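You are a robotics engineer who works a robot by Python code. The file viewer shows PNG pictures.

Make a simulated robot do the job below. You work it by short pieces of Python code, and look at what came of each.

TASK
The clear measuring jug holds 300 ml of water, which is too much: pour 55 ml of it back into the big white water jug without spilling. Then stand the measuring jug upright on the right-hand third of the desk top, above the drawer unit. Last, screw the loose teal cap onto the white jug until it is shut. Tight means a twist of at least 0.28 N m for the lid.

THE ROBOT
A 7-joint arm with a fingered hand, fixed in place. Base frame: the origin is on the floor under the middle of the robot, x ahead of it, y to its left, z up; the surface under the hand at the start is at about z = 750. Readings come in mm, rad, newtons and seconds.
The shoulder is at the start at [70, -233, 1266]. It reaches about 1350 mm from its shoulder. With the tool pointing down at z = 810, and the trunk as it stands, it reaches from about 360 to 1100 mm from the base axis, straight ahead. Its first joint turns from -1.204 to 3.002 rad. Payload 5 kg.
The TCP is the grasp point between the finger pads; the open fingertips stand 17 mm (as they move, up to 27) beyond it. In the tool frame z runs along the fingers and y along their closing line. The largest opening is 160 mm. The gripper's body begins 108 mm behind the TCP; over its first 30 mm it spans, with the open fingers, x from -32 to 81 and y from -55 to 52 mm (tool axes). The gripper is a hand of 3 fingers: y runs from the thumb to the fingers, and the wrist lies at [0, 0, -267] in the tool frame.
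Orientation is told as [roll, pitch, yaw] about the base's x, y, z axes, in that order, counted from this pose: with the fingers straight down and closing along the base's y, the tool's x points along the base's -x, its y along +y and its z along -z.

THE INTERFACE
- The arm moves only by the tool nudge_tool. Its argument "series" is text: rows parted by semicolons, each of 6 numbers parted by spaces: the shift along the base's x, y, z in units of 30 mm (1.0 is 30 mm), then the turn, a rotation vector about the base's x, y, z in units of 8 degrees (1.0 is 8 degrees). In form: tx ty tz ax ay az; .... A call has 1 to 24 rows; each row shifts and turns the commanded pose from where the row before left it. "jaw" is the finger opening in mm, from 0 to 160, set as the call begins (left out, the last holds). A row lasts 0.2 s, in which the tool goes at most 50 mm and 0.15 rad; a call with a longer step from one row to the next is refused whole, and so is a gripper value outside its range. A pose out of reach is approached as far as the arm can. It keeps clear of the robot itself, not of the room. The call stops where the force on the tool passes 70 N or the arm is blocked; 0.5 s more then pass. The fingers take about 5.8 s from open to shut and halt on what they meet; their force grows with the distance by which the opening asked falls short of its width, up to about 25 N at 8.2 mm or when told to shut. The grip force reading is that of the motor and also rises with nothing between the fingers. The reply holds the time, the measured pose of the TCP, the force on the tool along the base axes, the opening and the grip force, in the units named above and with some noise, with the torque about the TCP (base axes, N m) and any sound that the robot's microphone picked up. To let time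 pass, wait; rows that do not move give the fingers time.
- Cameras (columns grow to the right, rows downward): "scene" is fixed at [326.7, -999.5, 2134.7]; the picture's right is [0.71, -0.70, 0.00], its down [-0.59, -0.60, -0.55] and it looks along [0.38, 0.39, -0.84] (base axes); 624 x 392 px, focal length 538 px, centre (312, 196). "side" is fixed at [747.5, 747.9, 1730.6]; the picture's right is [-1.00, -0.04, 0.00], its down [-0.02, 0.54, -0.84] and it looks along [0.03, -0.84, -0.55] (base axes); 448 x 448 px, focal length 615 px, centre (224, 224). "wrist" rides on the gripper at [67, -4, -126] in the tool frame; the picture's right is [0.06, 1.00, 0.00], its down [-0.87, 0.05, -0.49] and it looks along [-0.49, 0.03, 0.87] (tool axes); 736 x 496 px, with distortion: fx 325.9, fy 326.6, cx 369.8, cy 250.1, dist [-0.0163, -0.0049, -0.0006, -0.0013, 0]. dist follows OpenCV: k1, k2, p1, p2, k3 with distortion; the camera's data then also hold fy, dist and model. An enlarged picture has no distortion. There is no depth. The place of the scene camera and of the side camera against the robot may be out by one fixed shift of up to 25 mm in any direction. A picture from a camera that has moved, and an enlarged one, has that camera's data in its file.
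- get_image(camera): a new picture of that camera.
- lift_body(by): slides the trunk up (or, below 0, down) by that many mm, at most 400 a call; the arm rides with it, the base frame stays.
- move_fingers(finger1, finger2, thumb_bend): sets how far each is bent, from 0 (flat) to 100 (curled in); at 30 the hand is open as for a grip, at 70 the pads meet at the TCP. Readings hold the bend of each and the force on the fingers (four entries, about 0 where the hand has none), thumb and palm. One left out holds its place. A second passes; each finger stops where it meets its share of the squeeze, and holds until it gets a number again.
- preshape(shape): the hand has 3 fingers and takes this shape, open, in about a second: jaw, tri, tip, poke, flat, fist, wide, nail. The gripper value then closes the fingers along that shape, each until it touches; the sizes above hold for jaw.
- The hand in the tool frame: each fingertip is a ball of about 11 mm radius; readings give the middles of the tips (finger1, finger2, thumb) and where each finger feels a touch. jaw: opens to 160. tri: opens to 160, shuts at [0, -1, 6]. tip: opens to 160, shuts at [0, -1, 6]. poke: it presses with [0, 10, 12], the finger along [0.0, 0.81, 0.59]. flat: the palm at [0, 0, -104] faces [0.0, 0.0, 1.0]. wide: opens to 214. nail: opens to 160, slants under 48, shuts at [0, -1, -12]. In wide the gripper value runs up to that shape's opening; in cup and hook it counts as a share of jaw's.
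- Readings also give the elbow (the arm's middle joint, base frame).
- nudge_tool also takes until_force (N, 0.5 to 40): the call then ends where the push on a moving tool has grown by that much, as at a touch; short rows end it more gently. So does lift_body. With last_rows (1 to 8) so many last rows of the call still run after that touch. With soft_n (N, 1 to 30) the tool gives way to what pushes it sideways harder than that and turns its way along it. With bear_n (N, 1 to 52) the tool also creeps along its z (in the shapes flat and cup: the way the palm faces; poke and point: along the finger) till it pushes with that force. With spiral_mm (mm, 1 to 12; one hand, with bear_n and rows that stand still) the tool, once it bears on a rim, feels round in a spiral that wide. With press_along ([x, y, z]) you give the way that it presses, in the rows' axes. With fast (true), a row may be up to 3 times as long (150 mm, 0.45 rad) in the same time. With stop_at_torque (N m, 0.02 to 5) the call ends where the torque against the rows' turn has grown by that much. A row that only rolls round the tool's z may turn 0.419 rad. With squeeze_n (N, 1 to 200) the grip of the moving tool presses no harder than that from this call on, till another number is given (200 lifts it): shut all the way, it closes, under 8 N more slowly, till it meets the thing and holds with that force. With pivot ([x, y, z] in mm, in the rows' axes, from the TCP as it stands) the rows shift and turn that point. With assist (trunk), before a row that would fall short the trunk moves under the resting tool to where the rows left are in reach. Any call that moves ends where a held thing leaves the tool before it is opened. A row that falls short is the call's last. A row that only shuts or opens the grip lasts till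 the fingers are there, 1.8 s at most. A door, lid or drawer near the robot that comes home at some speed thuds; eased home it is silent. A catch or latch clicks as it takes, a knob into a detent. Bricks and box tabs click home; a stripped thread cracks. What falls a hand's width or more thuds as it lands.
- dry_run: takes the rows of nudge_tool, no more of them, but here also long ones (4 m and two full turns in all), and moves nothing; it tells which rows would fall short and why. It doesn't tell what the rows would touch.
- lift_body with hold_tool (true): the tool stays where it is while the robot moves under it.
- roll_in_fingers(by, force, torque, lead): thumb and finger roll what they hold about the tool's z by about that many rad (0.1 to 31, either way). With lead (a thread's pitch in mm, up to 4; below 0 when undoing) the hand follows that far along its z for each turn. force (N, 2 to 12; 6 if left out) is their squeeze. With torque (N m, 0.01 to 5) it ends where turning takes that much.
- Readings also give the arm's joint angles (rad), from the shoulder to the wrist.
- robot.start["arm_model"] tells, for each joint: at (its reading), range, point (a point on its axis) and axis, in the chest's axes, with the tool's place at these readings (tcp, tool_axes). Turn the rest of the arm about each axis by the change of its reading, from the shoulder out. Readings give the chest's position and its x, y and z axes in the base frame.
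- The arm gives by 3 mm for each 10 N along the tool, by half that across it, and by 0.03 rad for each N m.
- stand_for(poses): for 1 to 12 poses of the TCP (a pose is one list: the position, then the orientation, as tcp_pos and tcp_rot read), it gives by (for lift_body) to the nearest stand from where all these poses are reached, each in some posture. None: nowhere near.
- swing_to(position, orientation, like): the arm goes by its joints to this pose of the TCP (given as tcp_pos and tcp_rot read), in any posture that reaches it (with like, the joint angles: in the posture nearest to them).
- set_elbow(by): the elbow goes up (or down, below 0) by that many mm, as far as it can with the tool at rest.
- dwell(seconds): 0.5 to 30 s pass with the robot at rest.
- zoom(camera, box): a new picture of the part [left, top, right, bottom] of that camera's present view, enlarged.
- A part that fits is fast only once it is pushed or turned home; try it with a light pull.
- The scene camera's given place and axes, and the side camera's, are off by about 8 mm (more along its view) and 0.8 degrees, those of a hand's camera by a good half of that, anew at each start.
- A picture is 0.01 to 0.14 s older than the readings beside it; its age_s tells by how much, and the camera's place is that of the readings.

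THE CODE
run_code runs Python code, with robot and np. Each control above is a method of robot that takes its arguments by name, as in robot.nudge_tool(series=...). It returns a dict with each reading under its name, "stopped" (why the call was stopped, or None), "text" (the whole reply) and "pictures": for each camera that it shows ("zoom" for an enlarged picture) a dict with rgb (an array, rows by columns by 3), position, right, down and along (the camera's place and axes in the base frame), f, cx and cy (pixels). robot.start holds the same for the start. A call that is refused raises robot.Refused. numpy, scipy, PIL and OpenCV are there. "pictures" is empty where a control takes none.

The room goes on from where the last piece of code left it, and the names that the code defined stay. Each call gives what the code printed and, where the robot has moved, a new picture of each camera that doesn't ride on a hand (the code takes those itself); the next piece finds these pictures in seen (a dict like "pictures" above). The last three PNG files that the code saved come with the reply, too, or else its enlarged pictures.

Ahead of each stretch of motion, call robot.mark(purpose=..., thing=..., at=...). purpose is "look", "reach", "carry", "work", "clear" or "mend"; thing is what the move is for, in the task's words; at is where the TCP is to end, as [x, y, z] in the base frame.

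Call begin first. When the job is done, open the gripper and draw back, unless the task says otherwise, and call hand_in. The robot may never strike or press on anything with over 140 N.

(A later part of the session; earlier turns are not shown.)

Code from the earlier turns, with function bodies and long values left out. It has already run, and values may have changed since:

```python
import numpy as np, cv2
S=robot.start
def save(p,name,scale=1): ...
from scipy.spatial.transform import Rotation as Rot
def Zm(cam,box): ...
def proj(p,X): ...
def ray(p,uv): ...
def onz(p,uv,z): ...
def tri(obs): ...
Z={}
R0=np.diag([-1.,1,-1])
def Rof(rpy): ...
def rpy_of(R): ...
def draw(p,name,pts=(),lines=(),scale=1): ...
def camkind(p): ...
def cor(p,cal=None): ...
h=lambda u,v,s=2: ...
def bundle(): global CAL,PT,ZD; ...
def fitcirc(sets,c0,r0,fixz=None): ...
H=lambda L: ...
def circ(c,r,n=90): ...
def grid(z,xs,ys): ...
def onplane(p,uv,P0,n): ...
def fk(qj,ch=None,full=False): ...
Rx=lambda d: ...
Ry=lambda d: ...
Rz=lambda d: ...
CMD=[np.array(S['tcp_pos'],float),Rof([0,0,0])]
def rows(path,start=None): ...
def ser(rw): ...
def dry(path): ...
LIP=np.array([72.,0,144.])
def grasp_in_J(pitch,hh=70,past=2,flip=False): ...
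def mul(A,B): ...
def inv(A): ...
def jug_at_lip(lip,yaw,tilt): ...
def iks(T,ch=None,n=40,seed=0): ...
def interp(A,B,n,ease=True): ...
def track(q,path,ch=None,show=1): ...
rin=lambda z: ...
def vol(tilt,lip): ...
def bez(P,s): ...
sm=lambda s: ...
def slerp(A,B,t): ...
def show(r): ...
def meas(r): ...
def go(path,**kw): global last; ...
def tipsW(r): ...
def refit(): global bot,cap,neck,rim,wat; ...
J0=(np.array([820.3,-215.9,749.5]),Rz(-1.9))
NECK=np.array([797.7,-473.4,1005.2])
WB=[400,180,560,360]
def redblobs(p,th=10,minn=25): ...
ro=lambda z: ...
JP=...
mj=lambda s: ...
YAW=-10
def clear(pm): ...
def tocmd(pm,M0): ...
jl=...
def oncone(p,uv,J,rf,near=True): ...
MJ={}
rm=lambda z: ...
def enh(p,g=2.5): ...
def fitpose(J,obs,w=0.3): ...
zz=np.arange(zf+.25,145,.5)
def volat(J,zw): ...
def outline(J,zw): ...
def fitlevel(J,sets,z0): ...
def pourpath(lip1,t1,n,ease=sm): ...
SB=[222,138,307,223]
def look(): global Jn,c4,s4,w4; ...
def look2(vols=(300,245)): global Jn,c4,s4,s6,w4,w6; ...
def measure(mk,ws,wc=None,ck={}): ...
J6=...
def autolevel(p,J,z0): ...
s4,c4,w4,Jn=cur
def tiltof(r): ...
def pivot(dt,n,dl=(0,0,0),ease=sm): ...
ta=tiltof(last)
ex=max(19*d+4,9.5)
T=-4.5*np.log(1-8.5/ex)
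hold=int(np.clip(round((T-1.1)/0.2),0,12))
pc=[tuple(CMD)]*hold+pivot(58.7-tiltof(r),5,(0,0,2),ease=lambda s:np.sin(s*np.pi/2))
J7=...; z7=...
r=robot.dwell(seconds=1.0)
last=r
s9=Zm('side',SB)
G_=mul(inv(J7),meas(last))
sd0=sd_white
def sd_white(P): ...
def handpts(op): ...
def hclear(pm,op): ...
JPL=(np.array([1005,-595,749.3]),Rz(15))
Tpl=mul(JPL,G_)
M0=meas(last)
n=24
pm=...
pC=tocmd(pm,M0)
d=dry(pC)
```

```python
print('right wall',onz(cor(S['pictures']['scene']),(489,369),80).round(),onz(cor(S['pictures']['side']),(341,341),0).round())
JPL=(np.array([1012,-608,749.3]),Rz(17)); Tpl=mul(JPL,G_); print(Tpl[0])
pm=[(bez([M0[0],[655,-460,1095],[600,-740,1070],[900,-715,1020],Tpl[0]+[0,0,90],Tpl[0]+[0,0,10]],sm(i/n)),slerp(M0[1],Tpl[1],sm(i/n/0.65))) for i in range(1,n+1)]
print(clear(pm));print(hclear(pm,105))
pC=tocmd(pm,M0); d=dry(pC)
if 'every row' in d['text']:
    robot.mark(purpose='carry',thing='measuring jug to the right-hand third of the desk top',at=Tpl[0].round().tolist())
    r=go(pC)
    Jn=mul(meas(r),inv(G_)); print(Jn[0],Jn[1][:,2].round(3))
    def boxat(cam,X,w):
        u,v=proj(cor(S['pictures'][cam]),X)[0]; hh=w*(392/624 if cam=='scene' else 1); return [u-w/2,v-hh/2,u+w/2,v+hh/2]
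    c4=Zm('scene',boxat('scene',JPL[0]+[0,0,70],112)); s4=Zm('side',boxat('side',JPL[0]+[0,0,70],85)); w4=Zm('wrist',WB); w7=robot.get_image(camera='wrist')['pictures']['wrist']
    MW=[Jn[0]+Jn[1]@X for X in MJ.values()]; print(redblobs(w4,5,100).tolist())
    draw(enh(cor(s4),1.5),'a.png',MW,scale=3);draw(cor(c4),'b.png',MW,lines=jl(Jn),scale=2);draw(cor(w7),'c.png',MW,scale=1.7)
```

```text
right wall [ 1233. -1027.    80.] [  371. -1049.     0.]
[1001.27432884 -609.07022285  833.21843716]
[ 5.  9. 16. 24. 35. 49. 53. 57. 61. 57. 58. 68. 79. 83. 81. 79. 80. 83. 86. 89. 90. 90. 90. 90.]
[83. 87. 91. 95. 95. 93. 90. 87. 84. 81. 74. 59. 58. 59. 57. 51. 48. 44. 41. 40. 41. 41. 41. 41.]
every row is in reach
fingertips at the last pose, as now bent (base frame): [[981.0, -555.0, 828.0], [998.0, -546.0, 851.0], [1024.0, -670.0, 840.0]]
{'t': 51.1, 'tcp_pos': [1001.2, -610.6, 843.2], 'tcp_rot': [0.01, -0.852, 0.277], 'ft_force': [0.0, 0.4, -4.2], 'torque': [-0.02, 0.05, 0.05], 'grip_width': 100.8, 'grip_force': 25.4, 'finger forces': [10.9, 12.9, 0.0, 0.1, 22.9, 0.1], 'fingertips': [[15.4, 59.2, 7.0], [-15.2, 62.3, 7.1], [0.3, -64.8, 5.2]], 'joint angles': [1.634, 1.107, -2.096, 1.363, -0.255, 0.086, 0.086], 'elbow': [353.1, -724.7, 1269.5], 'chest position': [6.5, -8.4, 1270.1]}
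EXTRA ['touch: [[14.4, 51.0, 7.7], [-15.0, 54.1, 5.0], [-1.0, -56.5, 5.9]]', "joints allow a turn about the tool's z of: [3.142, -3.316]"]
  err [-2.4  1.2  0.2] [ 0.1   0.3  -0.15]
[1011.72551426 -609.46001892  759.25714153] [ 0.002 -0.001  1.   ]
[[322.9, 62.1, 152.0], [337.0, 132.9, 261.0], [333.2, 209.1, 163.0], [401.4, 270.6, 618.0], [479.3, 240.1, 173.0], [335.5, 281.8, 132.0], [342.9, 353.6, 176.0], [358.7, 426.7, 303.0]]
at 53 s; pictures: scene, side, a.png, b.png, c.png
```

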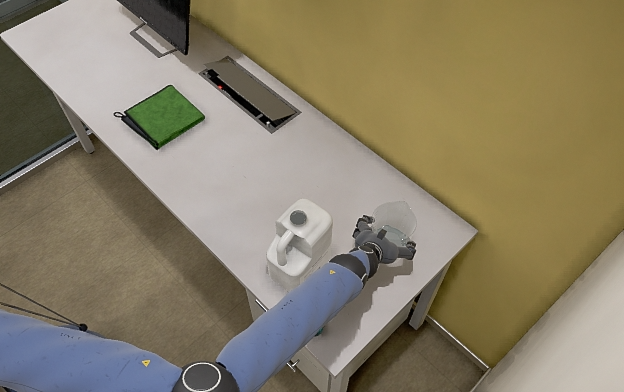

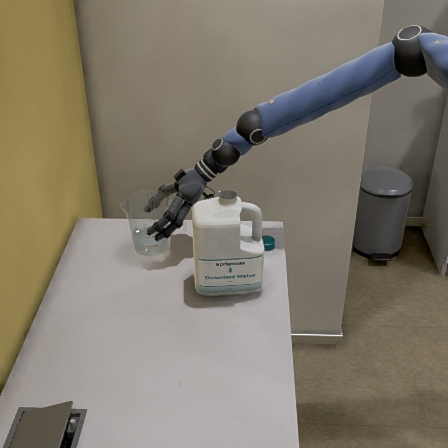

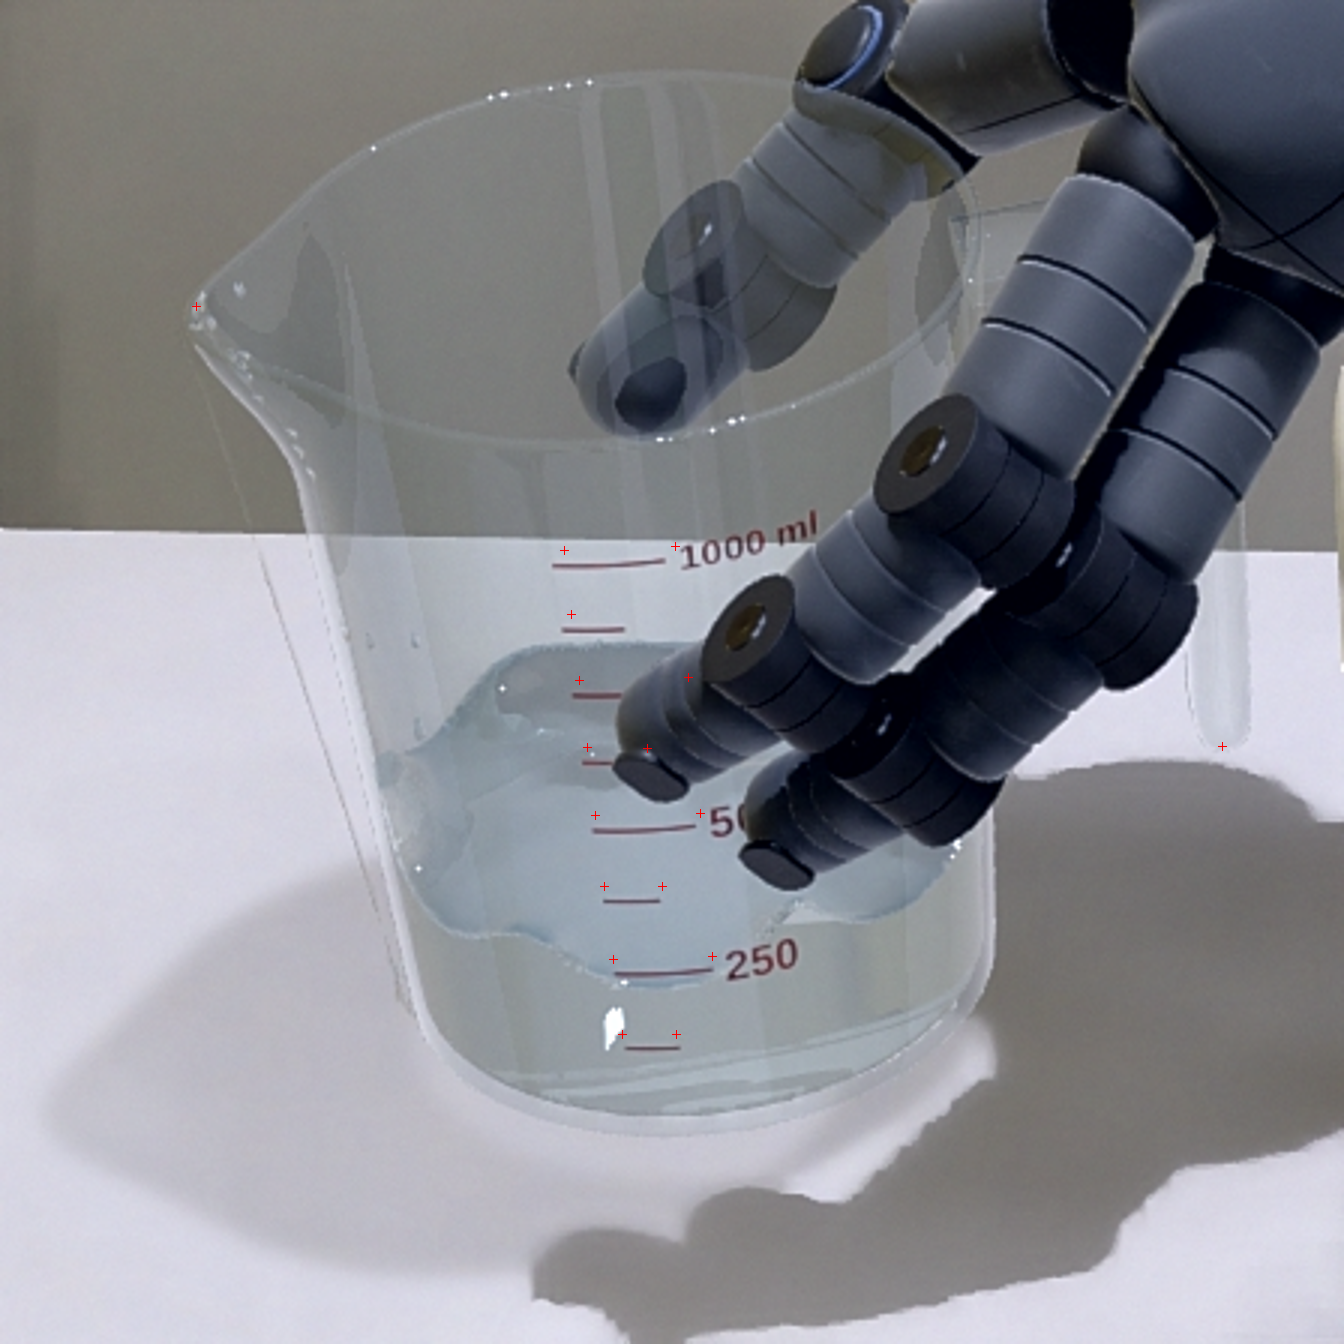

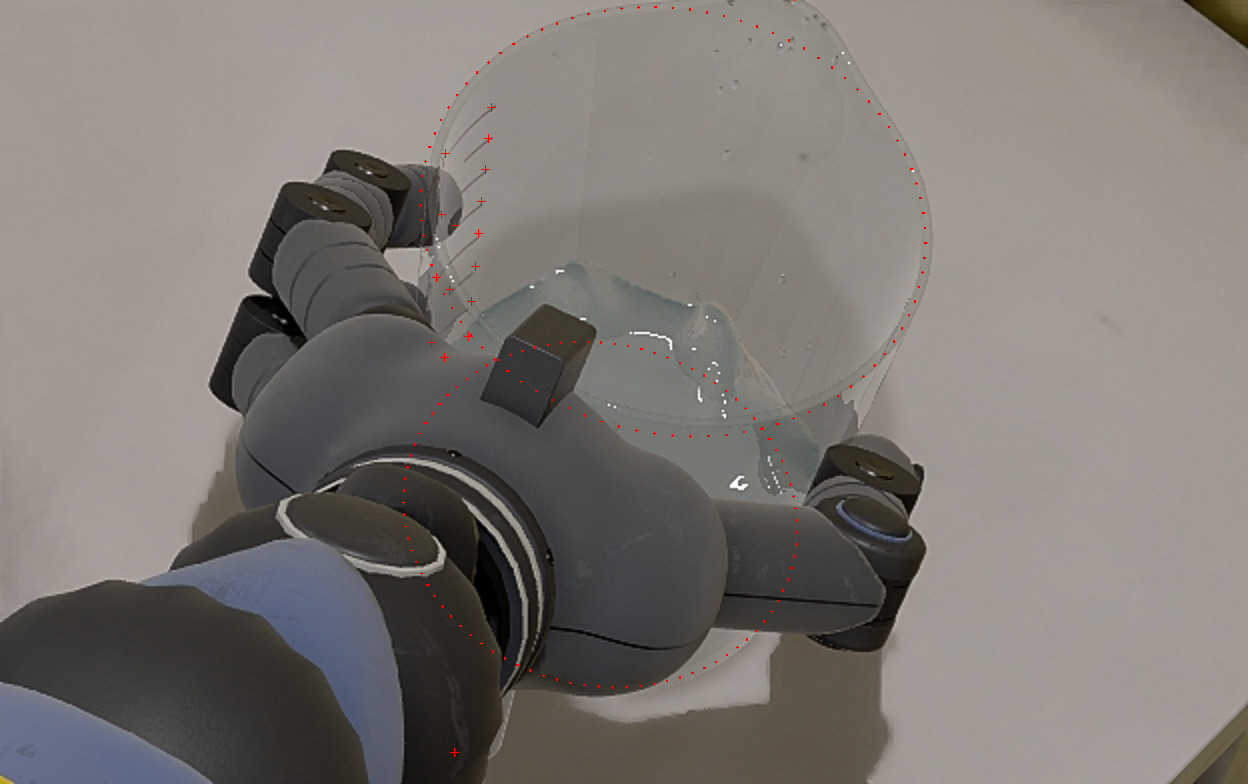

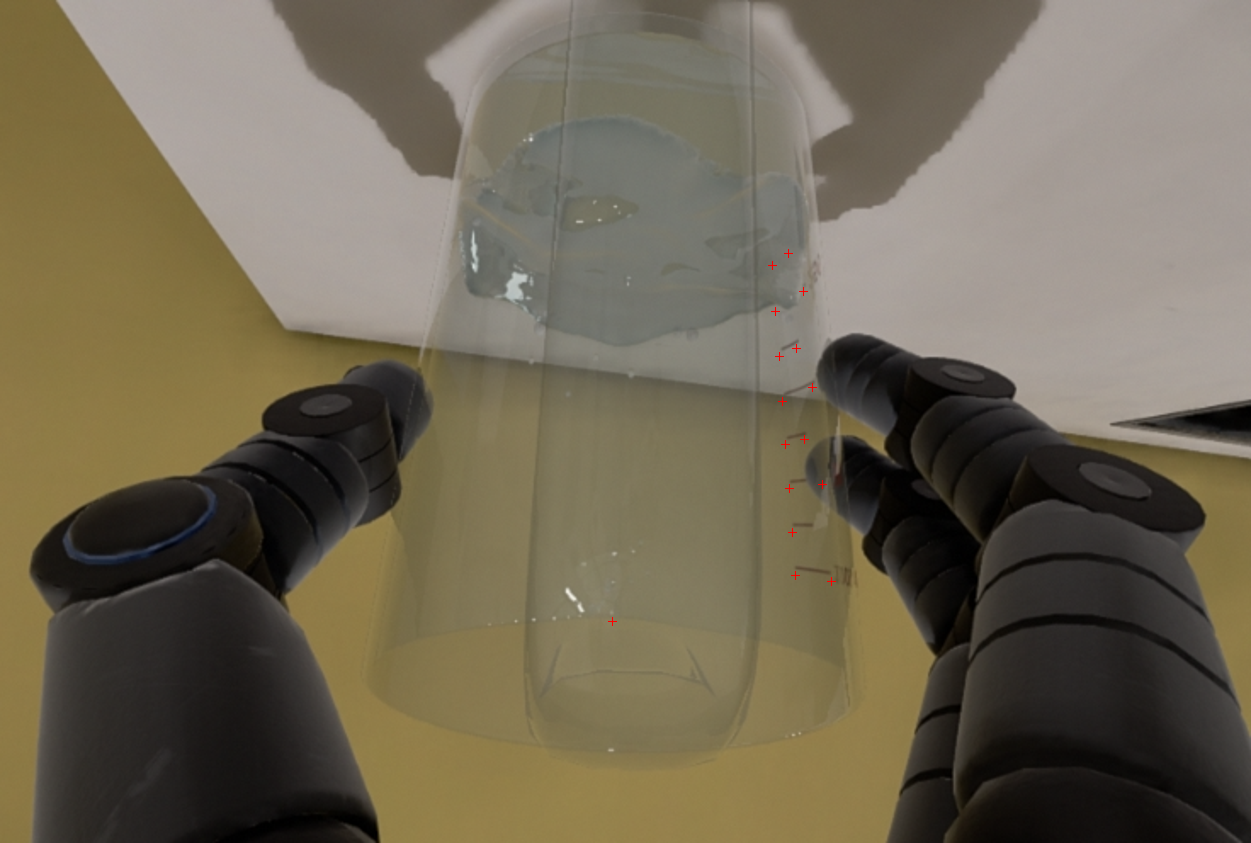

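```python
ob=[(s4,k,h(*v,3),.6) for k,v in {'a1000':(552,565),'b1000':(665,561),'a875':(562,630),'a750':(572,695),'a500':(592,830),'b500':(696,826),'a375':(603,901),'b375':(660,901),'a250':(613,973),'b250':(713,969),'a125':(625,1048),'b125':(680,1048)}.items()]
ob+=[(c4,'a1000',h(493,107),.7),(c4,'a875',h(489,139),.7),(c4,'a750',h(486,171),.7),(c4,'a625',h(482,203),.7),(c4,'a500',h(478,236),.7),(s4,'hend',h(1223,735,3),2),(s4,'tip',h(188,325,3),2)]
J8=fitpose(Jn,ob,0.4); print(J8[0],J8[1][:,2])
G_=mul(inv(J8),meas(last))
M0=meas(last); yw=np.degrees(np.arctan2(J8[1][1,0],J8[1][0,0]))
Ta=mul((np.r_[J8[0][:2],751.5],Rz(yw)),G_); Tb=mul((np.r_[J8[0][:2],747.0],Rz(yw)),G_)
r=go(tocmd(interp(M0,Ta,3,False)+interp(Ta,Tb,4,False),M0),until_force=3.5)
print(r['text'][:300]); print(mul(meas(r),inv(G_))[0])
```

```text
shift [ 0.96  0.56 -2.23] [-0.27  1.28  0.02] rms 0.51 tilt 1.44 lip [ 285.7 -114.4 -106. ] down az -8.7
[1010.96516863 -609.25680662  757.05387854] [0.02479927 0.00357939 0.99968604]
{'t': 57.8, 'stopped': "stopped in row 7: the force on the tool changed by as much as was asked; the commanded pose now lies on the row's line, as far along as the tool got", 'tcp_pos': [999.9, -609.5, 836.1], 'tcp_rot': [0.001, -0.881, 0.285], 'ft_force': [0.0, 0.5, -1.8], 'torque': [-0.03, -0.02, 0.0], 'grip_width': 100.7, 'grip_force': 24.6, 'finger forces': [10.9, 12.7, 0.0, 0.1, 22.7, 0.0], 'fingertips': [[15.4, 57.7, 7.6], [-15.2, 62.3, 7.1], [0.3, -64.8, 5.2]], 'joint angles': [1.607, 1.114, -2.089, 1.368, -0.211, 0.073, 0.075], 'elbow': [347.7, -723.2, 1261.6], 'chest position': [6.3, -8.3, 1270.1]}
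EXTRA ['touch: [[14.0, 51.6, 8.7], [-14.8, 53.9, 4.7], [-1.3, -55.5, 6.0]]', "joints allow a turn about the tool's z of: [3.142, -3.316]", "stopped in row 7: the force on the tool changed by as much as was asked; the commanded pose now lies on the row's line, as far along as the tool got"]
  err [-1.6  2.6  3.4] [ 0.04  0.03 -0.09]
t: 57.8
tcp_pos: [999.9, -609.5, 836.1]
tcp_rot: [0.001, -0.881, 0.285]
ft_force: [0.0, 0.5, -1.8]
torque: [-0.03, -0.02, 0.0]
grip_width: 100.7
grip_force: 24.6
shape: jaw
bend: [46.0, 44.0, 45.0]
finger forces: [10.9, 12.7, 0.0, 0.1, 22.7, 0.0]
fingertips: [[15.4, 57.7, 7.6], [-15.2, 62.3, 7.1], [
[1012.19830272 -607.93415388  750.2826544 ]
at 58 s; pictures: scene, side
```

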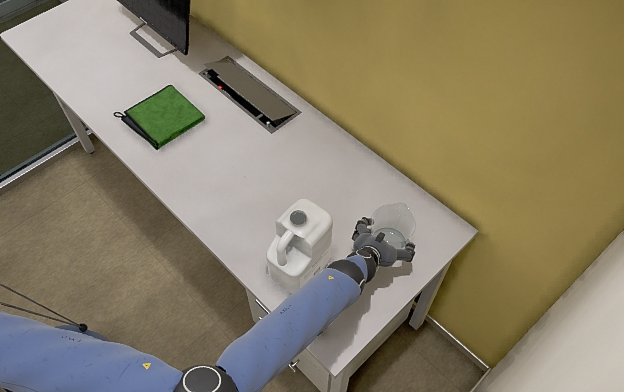

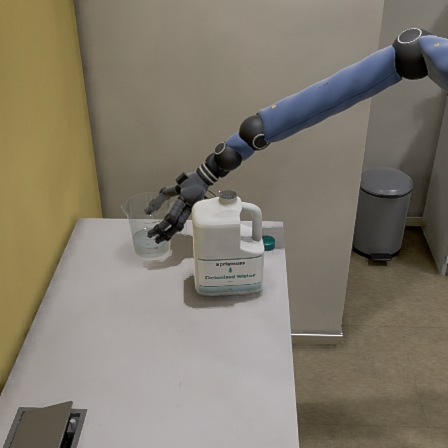

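```python
r=robot.dwell(seconds=2.0); last=r; show(r)
CMD[0],CMD[1]=meas(r)
s4=Zm('side',boxat('side',JPL[0]+[0,0,60],75)); w7=Zm('wrist',[230,0,530,202])
save(enh(s4,1.5),'a.png',3); save(enh(w7,2),'b.png',2)
```

```text
{'t': 59.8, 'tcp_pos': [998.6, -610.6, 836.2], 'tcp_rot': [0.001, -0.881, 0.285], 'ft_force': [-0.2, -0.3, -2.6], 'mean force': [-0.02, 0.17, -2.9], 'torque': [-0.04, 0.02, 0.0], 'grip_width': 100.8, 'grip_force': 25.3, 'finger forces': [10.9, 12.8, 0.0, 0.0, 23.0, 0.0], 'fingertips': [[15.4, 57.7, 7.6], [-15.2, 62.3, 7.1], [0.3, -64.8, 5.2]], 'joint angles': [1.607, 1.115, -2.089, 1.368, -0.211, 0.073, 0.073], 'elbow': [345.1, -722.7, 1262.3], 'chest position': [6.4, -8.3, 1270.1]}
EXTRA ['touch: [[13.9, 51.0, 8.1], [-15.1, 53.9, 4.2], [-0.6, -56.3, 5.8]]']
at 60 s; pictures: scene, side, a.png, b.png
```

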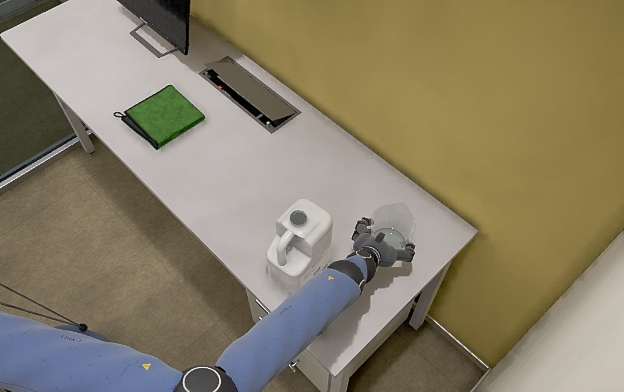

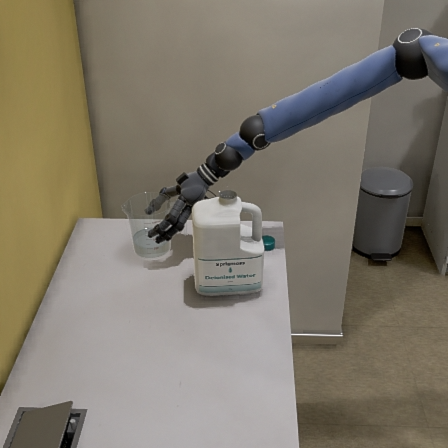

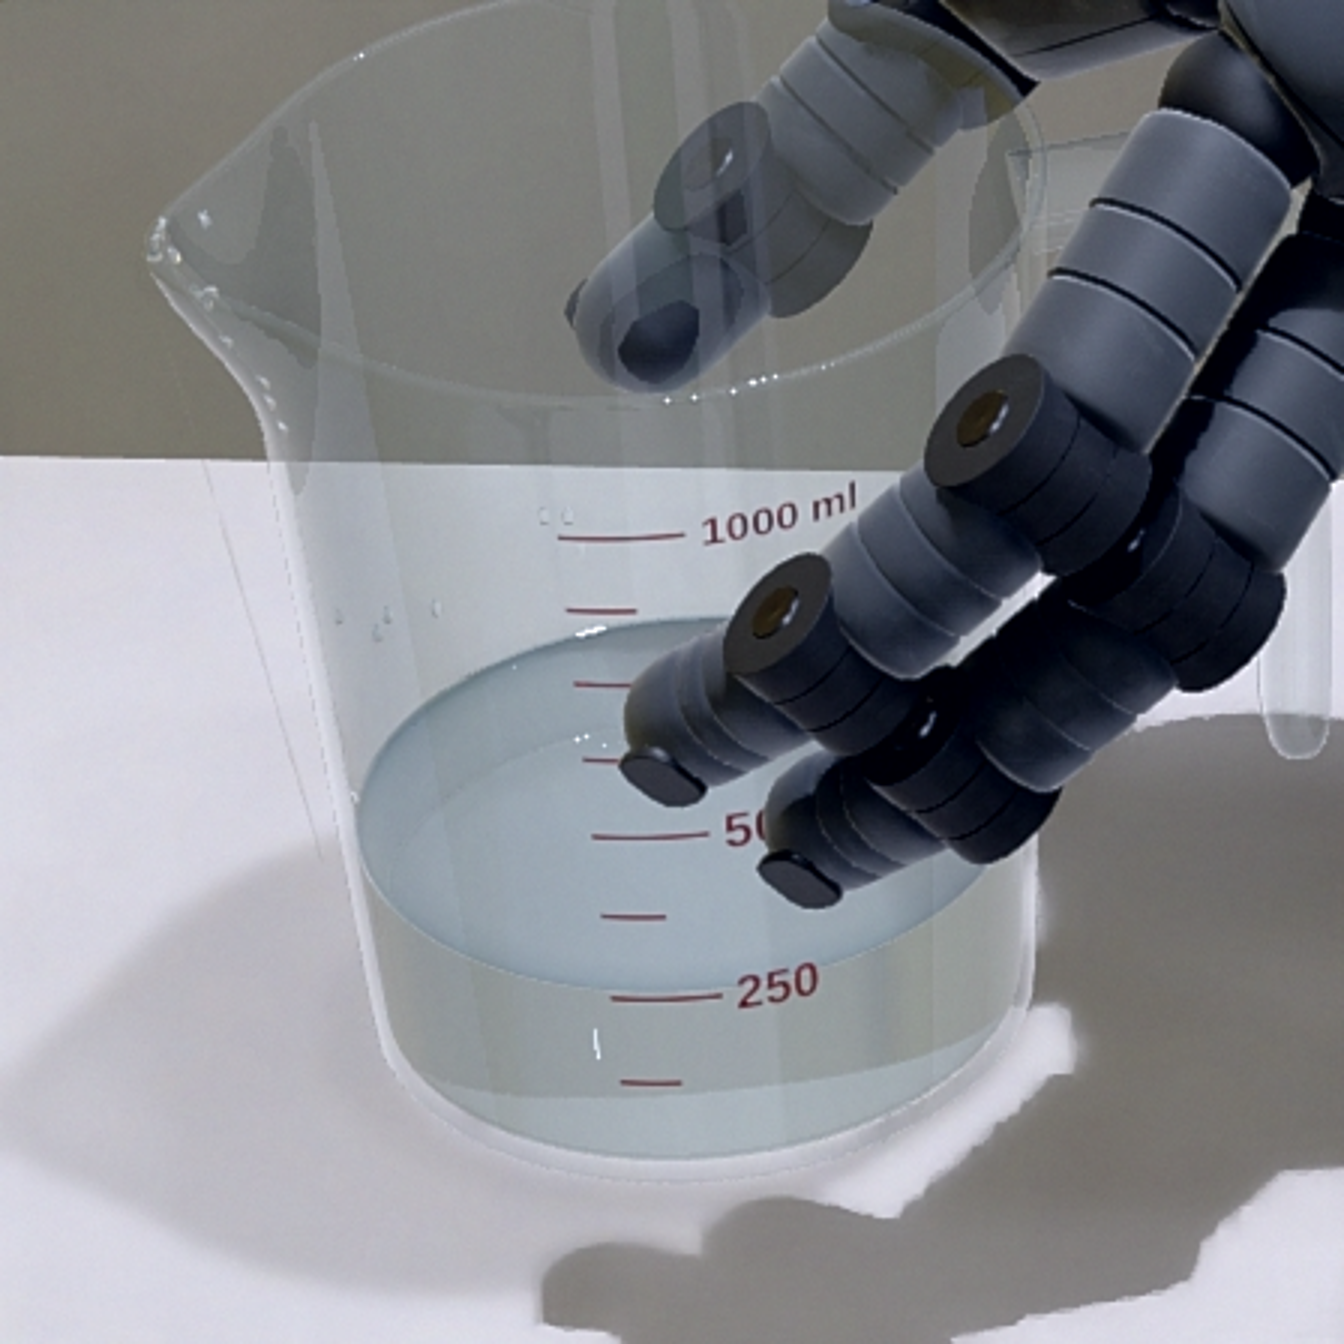

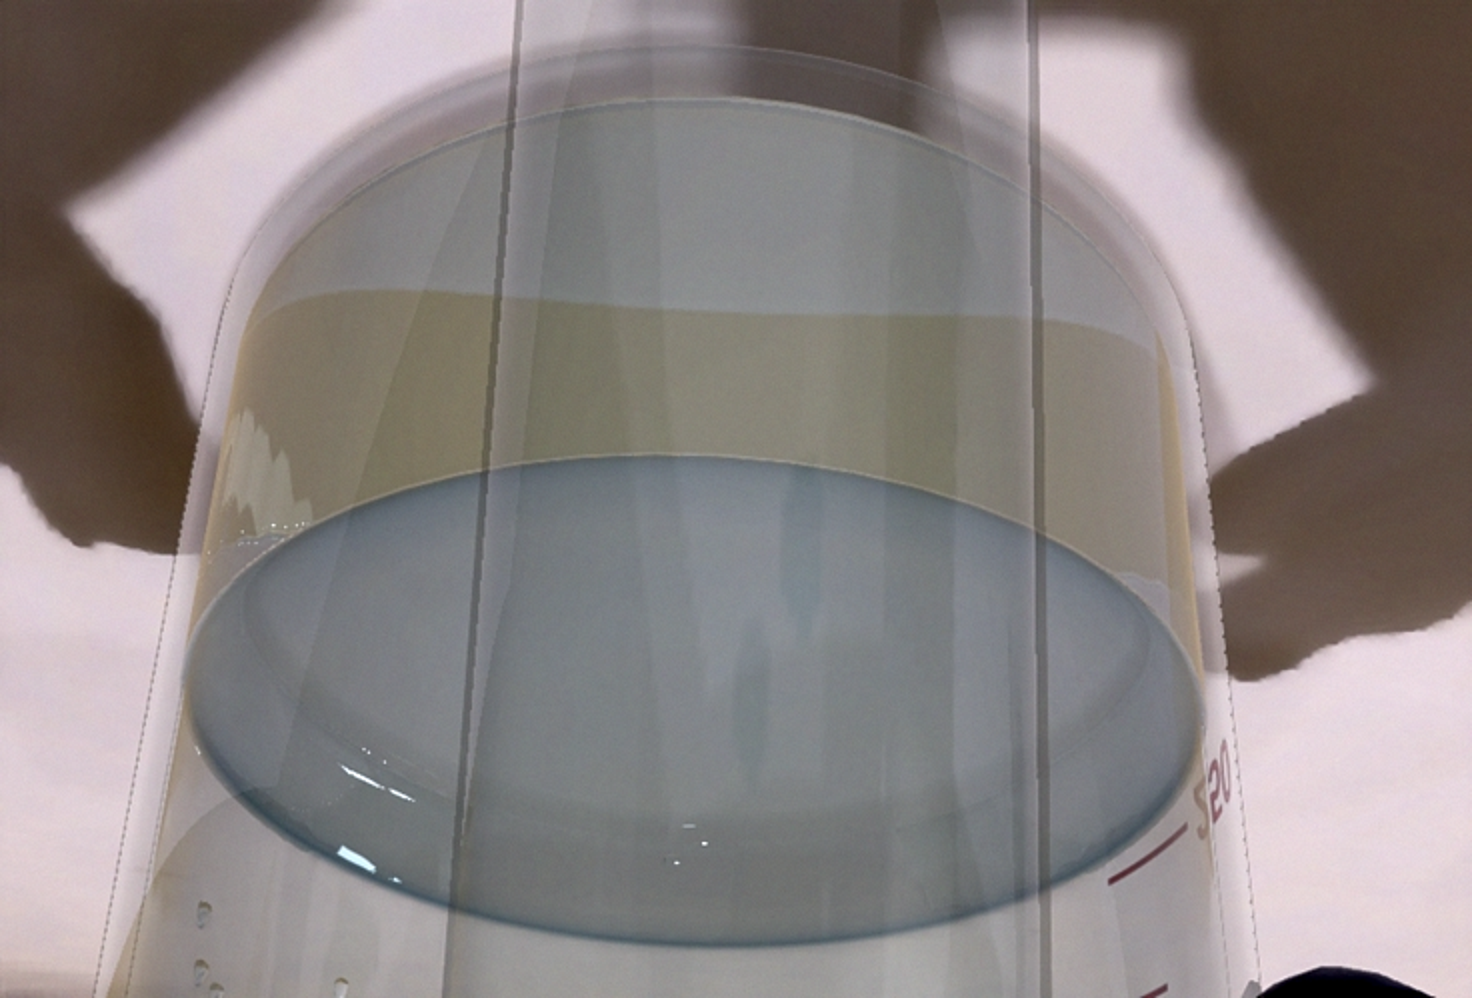

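```python
Jn=mul(meas(last),inv(G_))
ob=[(s4,k,h(*v,3),.6) for k,v in {'a1000':(558,537),'b1000':(685,534),'a875':(566,610),'a750':(574,684),'a500':(591,836),'b500':(709,834),'a375':(601,916),'b375':(666,917),'a250':(611,998),'b250':(723,995),'a125':(620,1082),'b125':(682,1083)}.items()]
ob+=[(s4,'hend',h(1298,742,3),2),(w7,'a250',h(1108,883),2),(w7,'b250',h(1186,827),2)]
J9=fitpose(Jn,ob,0.4); print(J9[0],J9[1][:,2])
def volup(J,zw): return np.interp((zw-J[0][2])/J[1][2,2],zz+.25,np.cumsum(np.pi*rin(zz)**2*.5)/1000)
za_=fitlevel(J9,[(s4,[h(*v,3) for v in [(356,825),(450,947),(560,984),(670,993),(850,959),(690,617),(550,640),(430,700)]])],785)
zb_=fitlevel(J9,[(w7,H([(186,685),(1205,720),(660,454),(750,947),(400,893),(1000,906),(400,497),(950,498)]))],785)
print(volup(J9,za_),volup(J9,zb_),'start',volup(J0,793.04),'marks',[round(volup(J0,749.5+MJ[k][2]),1) for k in('a125','a250','a375')])
CAP=np.array([697.5,-630.9,749.3])
for yaw in (0,45,90,135,180,205):
    T1=(CAP+[0,0,20],Rz(yaw)@R0); print(yaw,hclear([T1,(T1[0]+[0,0,100],T1[1]),(T1[0]+[0,0,200],T1[1])],75))
M0=meas(last)
K=[M0,(M0[0]+[-30,-15,90],M0[1]),(CAP+[40,-30,150],Rz(60)@R0),(CAP+[0,0,20],Rz(90)@R0),(CAP+[0,0,250],Rz(140)@R0),(NECK+[0,0,60],Rz(195)@R0),(NECK+[0,0,25],Rz(195)@R0),(NECK+[0,0,25],Rz(45)@R0),(NECK+[0,0,25],Rz(-120)@R0)]
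path=sum([interp(a,b,8,False) for a,b in zip(K[:-1],K[1:])],[])
track(last['joint angles'],path,show=8); dry(K[1:]);
```

```text
shift [ 0.56  0.9  -0.31] [0.2  0.34 0.44] rms 1.24 tilt 0.16 lip [ 282.2 -113.3 -111.2] down az -80.1
[1010.9980097  -607.85906132  750.07164832] [ 0.00125421 -0.00243404  0.99999625]
level [786.26] vol 244.2 res [-0.1 -0.3 -0.   0.3  0.3 -0.1  0.4  0.1] lip above water 107.8
level [784.18] vol 227.0 res [0.4 2.  1.1 0.2 0.4 0.6 0.1 1.3] lip above water 109.9
243.79099637042853 227.38299828905684 start 302.3744302749977 marks [np.float64(123.6), np.float64(247.5), np.float64(374.1)]
0 [14. 22. 57.]
45 [44. 52. 88.]
90 [58. 64. 69.]
135 [17. 23. 56.]
180 [14. 22. 57.]
205 [26. 30. 74.]
[ 969. -626.  926.] [ 1.67  1.22 -1.96  1.46 -0.4   0.08  0.02] elbow [ 294. -750. 1275.] j5 [ 700. -697. 1156.] err 0.0
[ 738. -661.  899.] [ 1.96  1.13 -2.17  1.49 -1.34  0.18 -0.71] elbow [ 324. -730. 1347.] j5 [ 732. -645. 1259.] err 0.0
[ 698. -631.  769.] [ 1.79  1.16 -2.2   1.59 -1.15  0.08 -1.15] elbow [ 321. -737. 1301.] j5 [ 694. -624. 1130.] err 0.0
[ 698. -631.  999.] [ 2.2   1.17 -2.24  1.65 -1.47  0.23 -2.03] elbow [ 284. -739. 1393.] j5 [ 689. -612. 1358.] err 0.0
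[ 798. -473. 1065.] [ 2.22  0.84 -2.29  1.59 -1.36  0.41 -2.77] elbow [ 400. -633. 1485.] j5 [ 775. -443. 1418.] err 0.0
[ 798. -473. 1030.] [ 2.2   0.84 -2.34  1.6  -1.29  0.4  -2.74] elbow [ 405. -633. 1479.] j5 [ 775. -445. 1384.] err 0.0
[ 798. -473. 1030.] [ 2.1   0.88 -2.16  1.59 -1.4   0.33 -0.15] elbow [ 408. -648. 1442.] j5 [ 780. -449. 1386.] err 0.0
[ 798. -473. 1030.] [ 2.06  0.9  -2.08  1.58 -1.45  0.29  2.71] elbow [ 409. -654. 1425.] j5 [ 782. -451. 1387.] err 0.0
every row is in reach
fingertips at the last pose, as now bent (base frame): [[857.0, -489.0, 1022.0], [845.0, -517.0, 1022.0], [742.0, -441.0, 1024.0]]
at 60 s; pictures: scene, side
```

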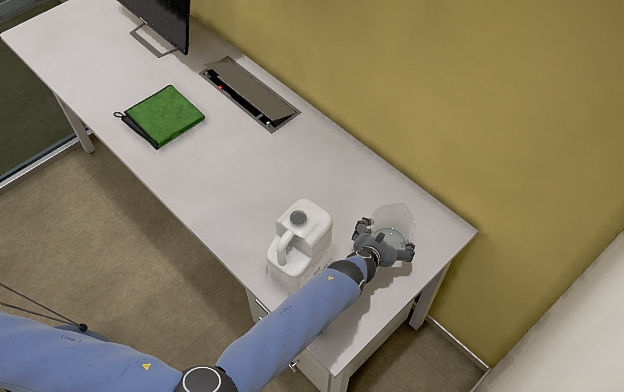

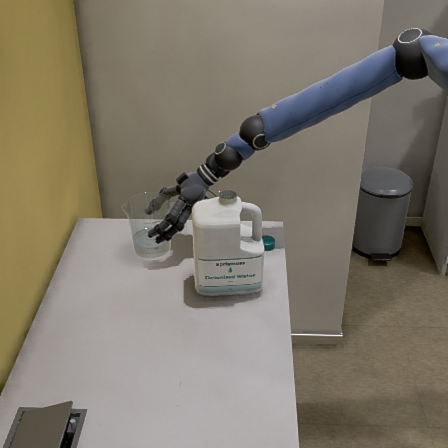

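```python
M0=meas(last)
T1=(M0[0]+J9[1]@np.array([-62,-4,72]),M0[1])
p1=[M0]+interp(M0,T1,6)
Tc=(CAP+[0,0,75],Rz(90)@R0); n=16
p2=[(bez([T1[0],T1[0]+[-90,-60,45],[715,-665,935],Tc[0]],sm(i/n)),slerp(T1[1],Tc[1],sm(i/n/0.95))) for i in range(1,n+1)]
ops=np.maximum(136-5.5*np.arange(n),74)
def mjclear(pm,op):
    JW=JP@J9[1].T+J9[0]; out=[]
    for (p,R),o in zip(pm,np.broadcast_to(op,len(pm))):
        tp=np.array([[15,o/2+11,7],[-15,o/2+11,7],[0,-o/2-12,5]])@R.T+p
        out.append(np.linalg.norm(JW[:,None]-tp[None],axis=2).min()-12)
    return np.round(out)
print(hclear(p1,136),hclear(p2,ops)); print(mjclear(p1,136),mjclear(p2,ops))
print(np.linalg.norm(rows(p1+p2)[:,:3],axis=1).max()*30,np.radians(np.linalg.norm(rows(p1+p2)[:,3:],axis=1).max()*8))
d=dry(p1+p2)
if 'every row' in d['text'] and min(hclear(p1,136).min(),hclear(p2,ops).min())>=15 and mjclear(p2,ops).min()>12 and np.radians(np.linalg.norm(rows(p1+p2)[:,3:],axis=1).max()*8)<0.149:
    robot.mark(purpose='clear',thing='measuring jug',at=T1[0].round().tolist())
    r=go(p1[:1],jaw=136)
    if r['grip_width']>130:
        r=go(p1[1:])
        if not r['stopped']:
            robot.mark(purpose='reach',thing='loose teal cap',at=(CAP+[0,0,20]).round().tolist())
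            r=go(p2,jaw=74)
            w8=robot.get_image(camera='wrist')['pictures']['wrist']; u,v=proj(cor(w8),CAP+[0,0,15])[0]
            Z['wc1']=Zm('wrist',[u-70,v-47,u+70,v+47])
            LC=[circ(CAP+[0,0,21.3],23),circ(CAP,23.5)]
            draw(cor(w8),'a.png',lines=LC,scale=1.7);draw(cor(Z['wc1']),'b.png',lines=LC,scale=1.5)
```

```text
[28. 25. 20. 23. 23. 24. 24.] [26. 29. 37. 45. 53. 59. 62. 72. 68. 72. 82. 90. 79. 70. 65. 64.]
[12. 11. 11. 13. 16. 25. 30.] [ 32.  38.  51.  65.  81.  86.  90.  97. 107. 119. 133. 146. 151. 154. 157. 158.]
27.81043385123127 0.14997210642741599
every row is in reach
fingertips at the last pose, as now bent (base frame): [[641.0, -646.0, 817.0], [637.0, -616.0, 817.0], [764.0, -631.0, 818.0]]
at 60 s; pictures: scene, side
```

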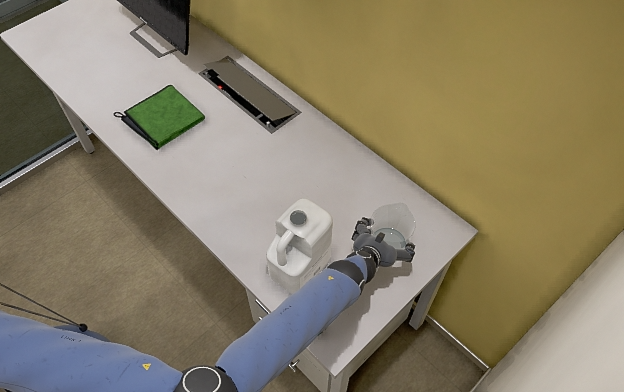

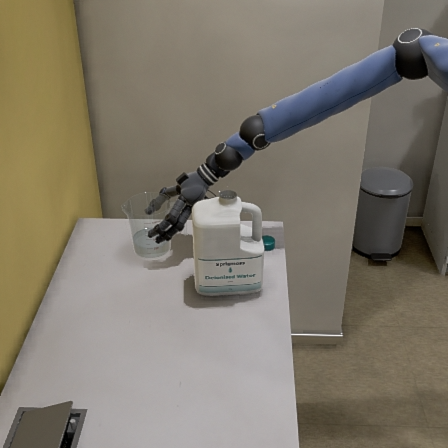

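```python
n=18
p2=[(bez([T1[0],T1[0]+[-90,-60,45],[715,-665,935],Tc[0]],sm(i/n)),slerp(T1[1],Tc[1],sm(i/n/0.95))) for i in range(1,n+1)]
robot.mark(purpose='clear',thing='measuring jug',at=T1[0].round().tolist())
r=go(p1[:1],jaw=136)
if r['grip_width']>128:
    r=go(p1[1:])
    if not r['stopped']:
        robot.mark(purpose='reach',thing='loose teal cap',at=(CAP+[0,0,20]).round().tolist())
        r=go(p2,jaw=74)
        w8=robot.get_image(camera='wrist')['pictures']['wrist']; u,v=proj(cor(w8),CAP+[0,0,15])[0]
        Z['wc1']=Zm('wrist',[u-70,v-47,u+70,v+47])
        LC=[circ(CAP+[0,0,21.3],23),circ(CAP,23.5)]
        draw(cor(w8),'a.png',lines=LC,scale=1.7);draw(cor(Z['wc1']),'b.png',lines=LC,scale=1.5)
```

```text
{'t': 61.2, 'tcp_pos': [998.9, -610.8, 836.0], 'tcp_rot': [0.003, -0.883, 0.284], 'ft_force': [-1.1, -0.7, 0.1], 'mean force': [-0.35, 0.15, -0.65], 'torque': [0.01, 0.01, 0.04], 'grip_width': 134.6, 'grip_force': 0.0, 'finger forces': [0.0, 0.0, 0.0, 0.1, 0.1, 0.0], 'fingertips': [[15.5, 77.4, 6.2], [-14.8, 76.9, 6.9], [1.0, -80.4, 4.8]], 'joint angles': [1.604, 1.114, -2.089, 1.367, -0.209, 0.075, 0.075], 'elbow': [344.8, -722.9, 1259.4], 'chest position': [6.0, -8.1, 1270.1]}
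EXTRA ["joints allow a turn about the tool's z of: [3.142, -3.316]"]
  err [ 0.3 -0.2 -0.2] [ 0.1  -0.09  0.03]
{'t': 62.9, 'tcp_pos': [944.3, -633.9, 907.3], 'tcp_rot': [0.003, -0.88, 0.285], 'ft_force': [1.3, -0.5, 0.4], 'torque': [-0.02, 0.02, 0.0], 'grip_width': 134.7, 'grip_force': 0.0, 'finger forces': [0.1, 0.0, 0.0, 0.1, 0.1, 0.1], 'fingertips': [[15.5, 77.4, 6.2], [-14.8, 76.9, 6.9], [1.0, -80.4, 4.8]], 'joint angles': [1.728, 1.262, -2.07, 1.522, -0.34, 0.058, 0.03], 'elbow': [272.4, -759.1, 1284.7], 'chest position': [4.8, -8.0, 1272.6]}
EXTRA ["joints allow a turn about the tool's z of: [3.142, -3.142]"]
  err [ 3.6 -0.8 -0.9] [0.05 0.08 0.09]
{'t': 66.7, 'tcp_pos': [698.2, -629.7, 823.6], 'tcp_rot': [0.003, -0.006, 1.568], 'ft_force': [0.5, 1.1, 0.4], 'torque': [0.0, -0.04, -0.01], 'grip_width': 73.8, 'grip_force': 0.0, 'finger forces': [0.0, 0.0, 0.1, 0.0, 0.1, 0.0], 'fingertips': [[14.9, 47.0, 6.0], [-15.2, 46.7, 5.7], [0.2, -49.0, 4.6]], 'joint angles': [1.913, 1.175, -2.227, 1.642, -1.223, 0.105, -1.124], 'elbow': [304.8, -740.4, 1330.6], 'chest position': [5.2, -6.4, 1269.4]}
EXTRA ["joints allow a turn about the tool's z of: [4.189, -1.92]"]
  err [ 0.7  1.2 -0.7] [ 0.34  0.17 -0.16]
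at 67 s; pictures: scene, side, a.png, b.png
```

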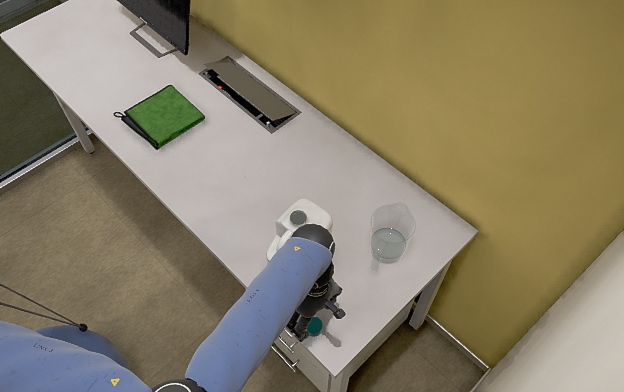

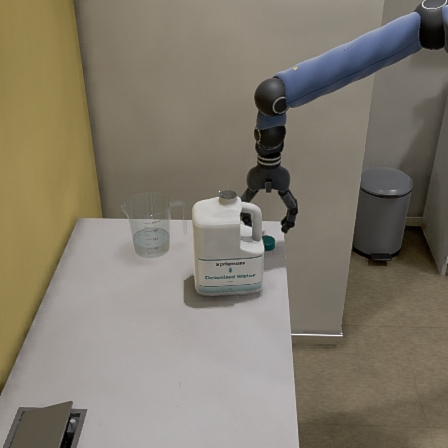

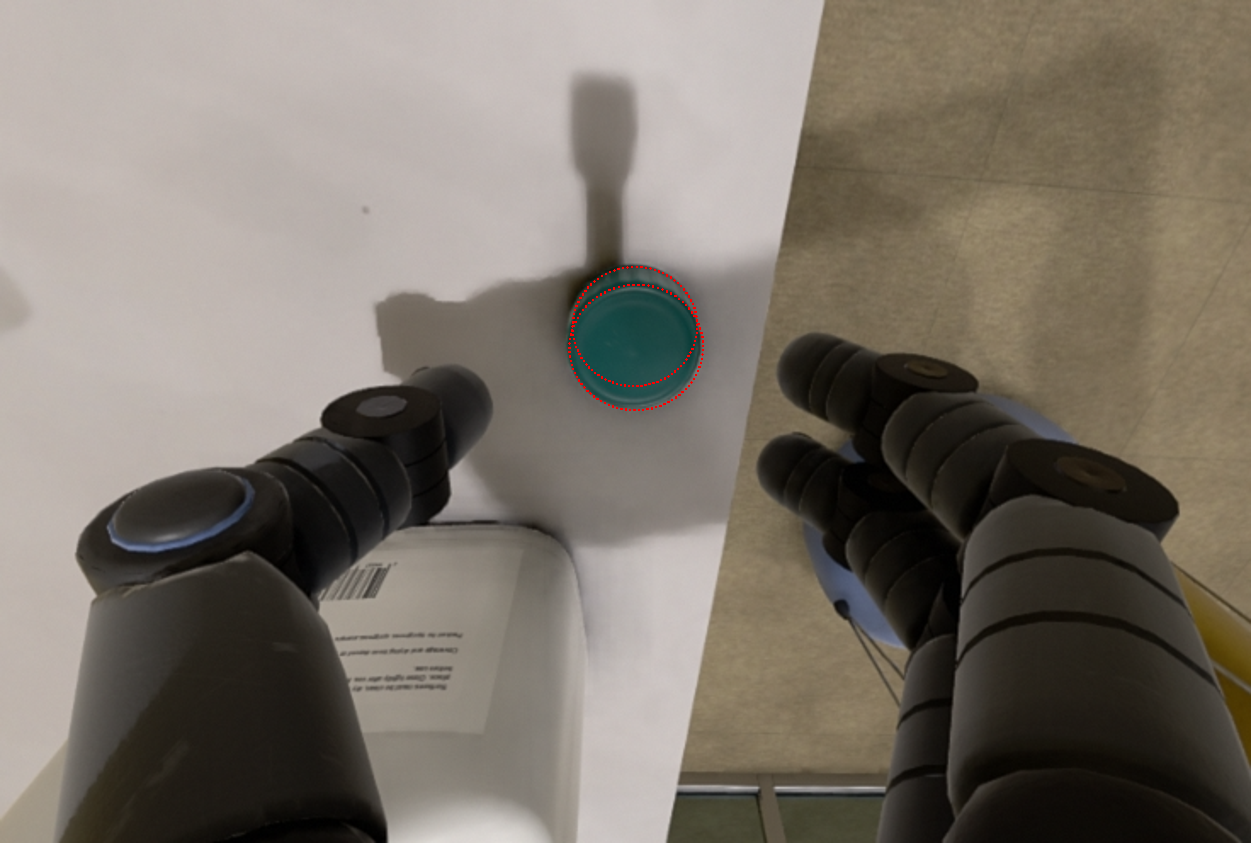

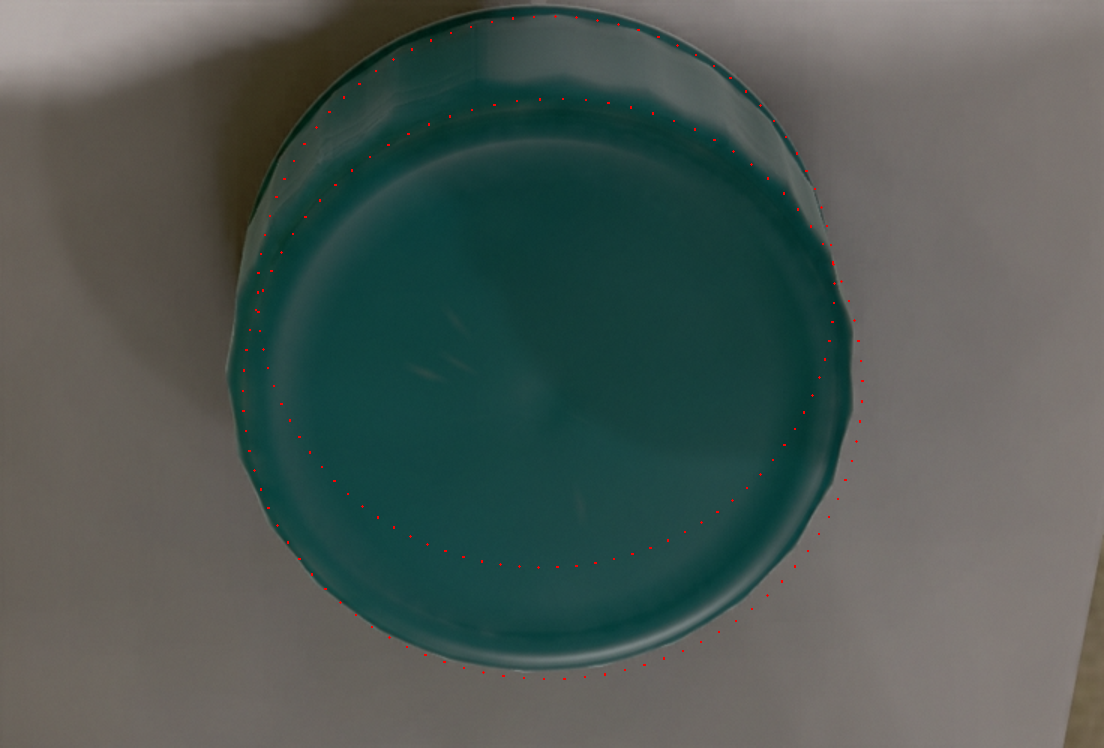

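```python
M0=meas(last); Tc2=(np.array([699.0,-631.4,769.3]),Rz(90)@R0)
r=go(tocmd(interp(M0,Tc2,6),M0),jaw=58)
if not r['stopped'] and r['ft_force'][2]<4:
    r=go([tuple(CMD)],jaw=28)
    rcap=r
    Z['wc2']=Zm('wrist',[270,180,470,315]); Z['sc2']=Zm('scene',[266,292,370,357]); s4=Zm('side',boxat('side',JPL[0]+[0,0,60],75))
    draw(cor(Z['wc2']),'a.png',lines=LC,scale=1.7);draw(cor(Z['sc2']),'b.png',lines=LC,scale=1.7); save(enh(s4,1.5),'c.png',3)
```

```text
{'t': 69.1, 'tcp_pos': [698.8, -633.2, 768.9], 'tcp_rot': [-0.003, -0.002, 1.576], 'ft_force': [0.4, -0.2, 0.6], 'torque': [0.0, 0.02, -0.01], 'grip_width': 57.6, 'grip_force': 0.1, 'finger forces': [0.0, 0.2, 0.1, 0.0, 0.8, 0.1], 'fingertips': [[15.0, 38.7, 6.2], [-15.7, 38.0, 6.0], [-0.3, -41.0, 4.8]], 'joint angles': [1.785, 1.166, -2.176, 1.607, -1.157, 0.063, -1.147], 'elbow': [316.9, -734.3, 1303.9], 'chest position': [5.3, -6.2, 1269.5]}
EXTRA ['touch: [-, -, [1.6, -46.1, 17.6]]', "joints allow a turn about the tool's z of: [4.189, -1.92]"]
  err [ 0.5 -0.6 -1.1] [0.46 0.   0.14]
{'t': 70.2, 'tcp_pos': [698.8, -633.1, 769.0], 'tcp_rot': [-0.003, -0.002, 1.576], 'ft_force': [0.8, -0.4, 0.7], 'mean force': [-0.29, -0.06, 1.19], 'torque': [0.02, 0.03, 0.03], 'grip_width': 39.1, 'grip_force': 17.1, 'finger forces': [7.9, 10.1, 0.1, 0.0, 17.2, 0.0], 'fingertips': [[15.4, 28.6, 5.6], [-15.6, 30.4, 5.9], [0.4, -29.6, 3.9]], 'joint angles': [1.785, 1.166, -2.176, 1.607, -1.157, 0.063, -1.147], 'elbow': [316.9, -734.3, 1303.9], 'chest position': [5.3, -6.2, 1269.5]}
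EXTRA ['touch: [[12.3, 22.9, 6.1], [-12.4, 25.1, 6.4], [0.1, -20.7, 4.4]]', "joints allow a turn about the tool's z of: [4.189, -1.92]"]
  err [ 0.5 -0.5 -1. ] [0.46 0.   0.14]
at 70 s; pictures: scene, side, a.png, b.png, c.png
```

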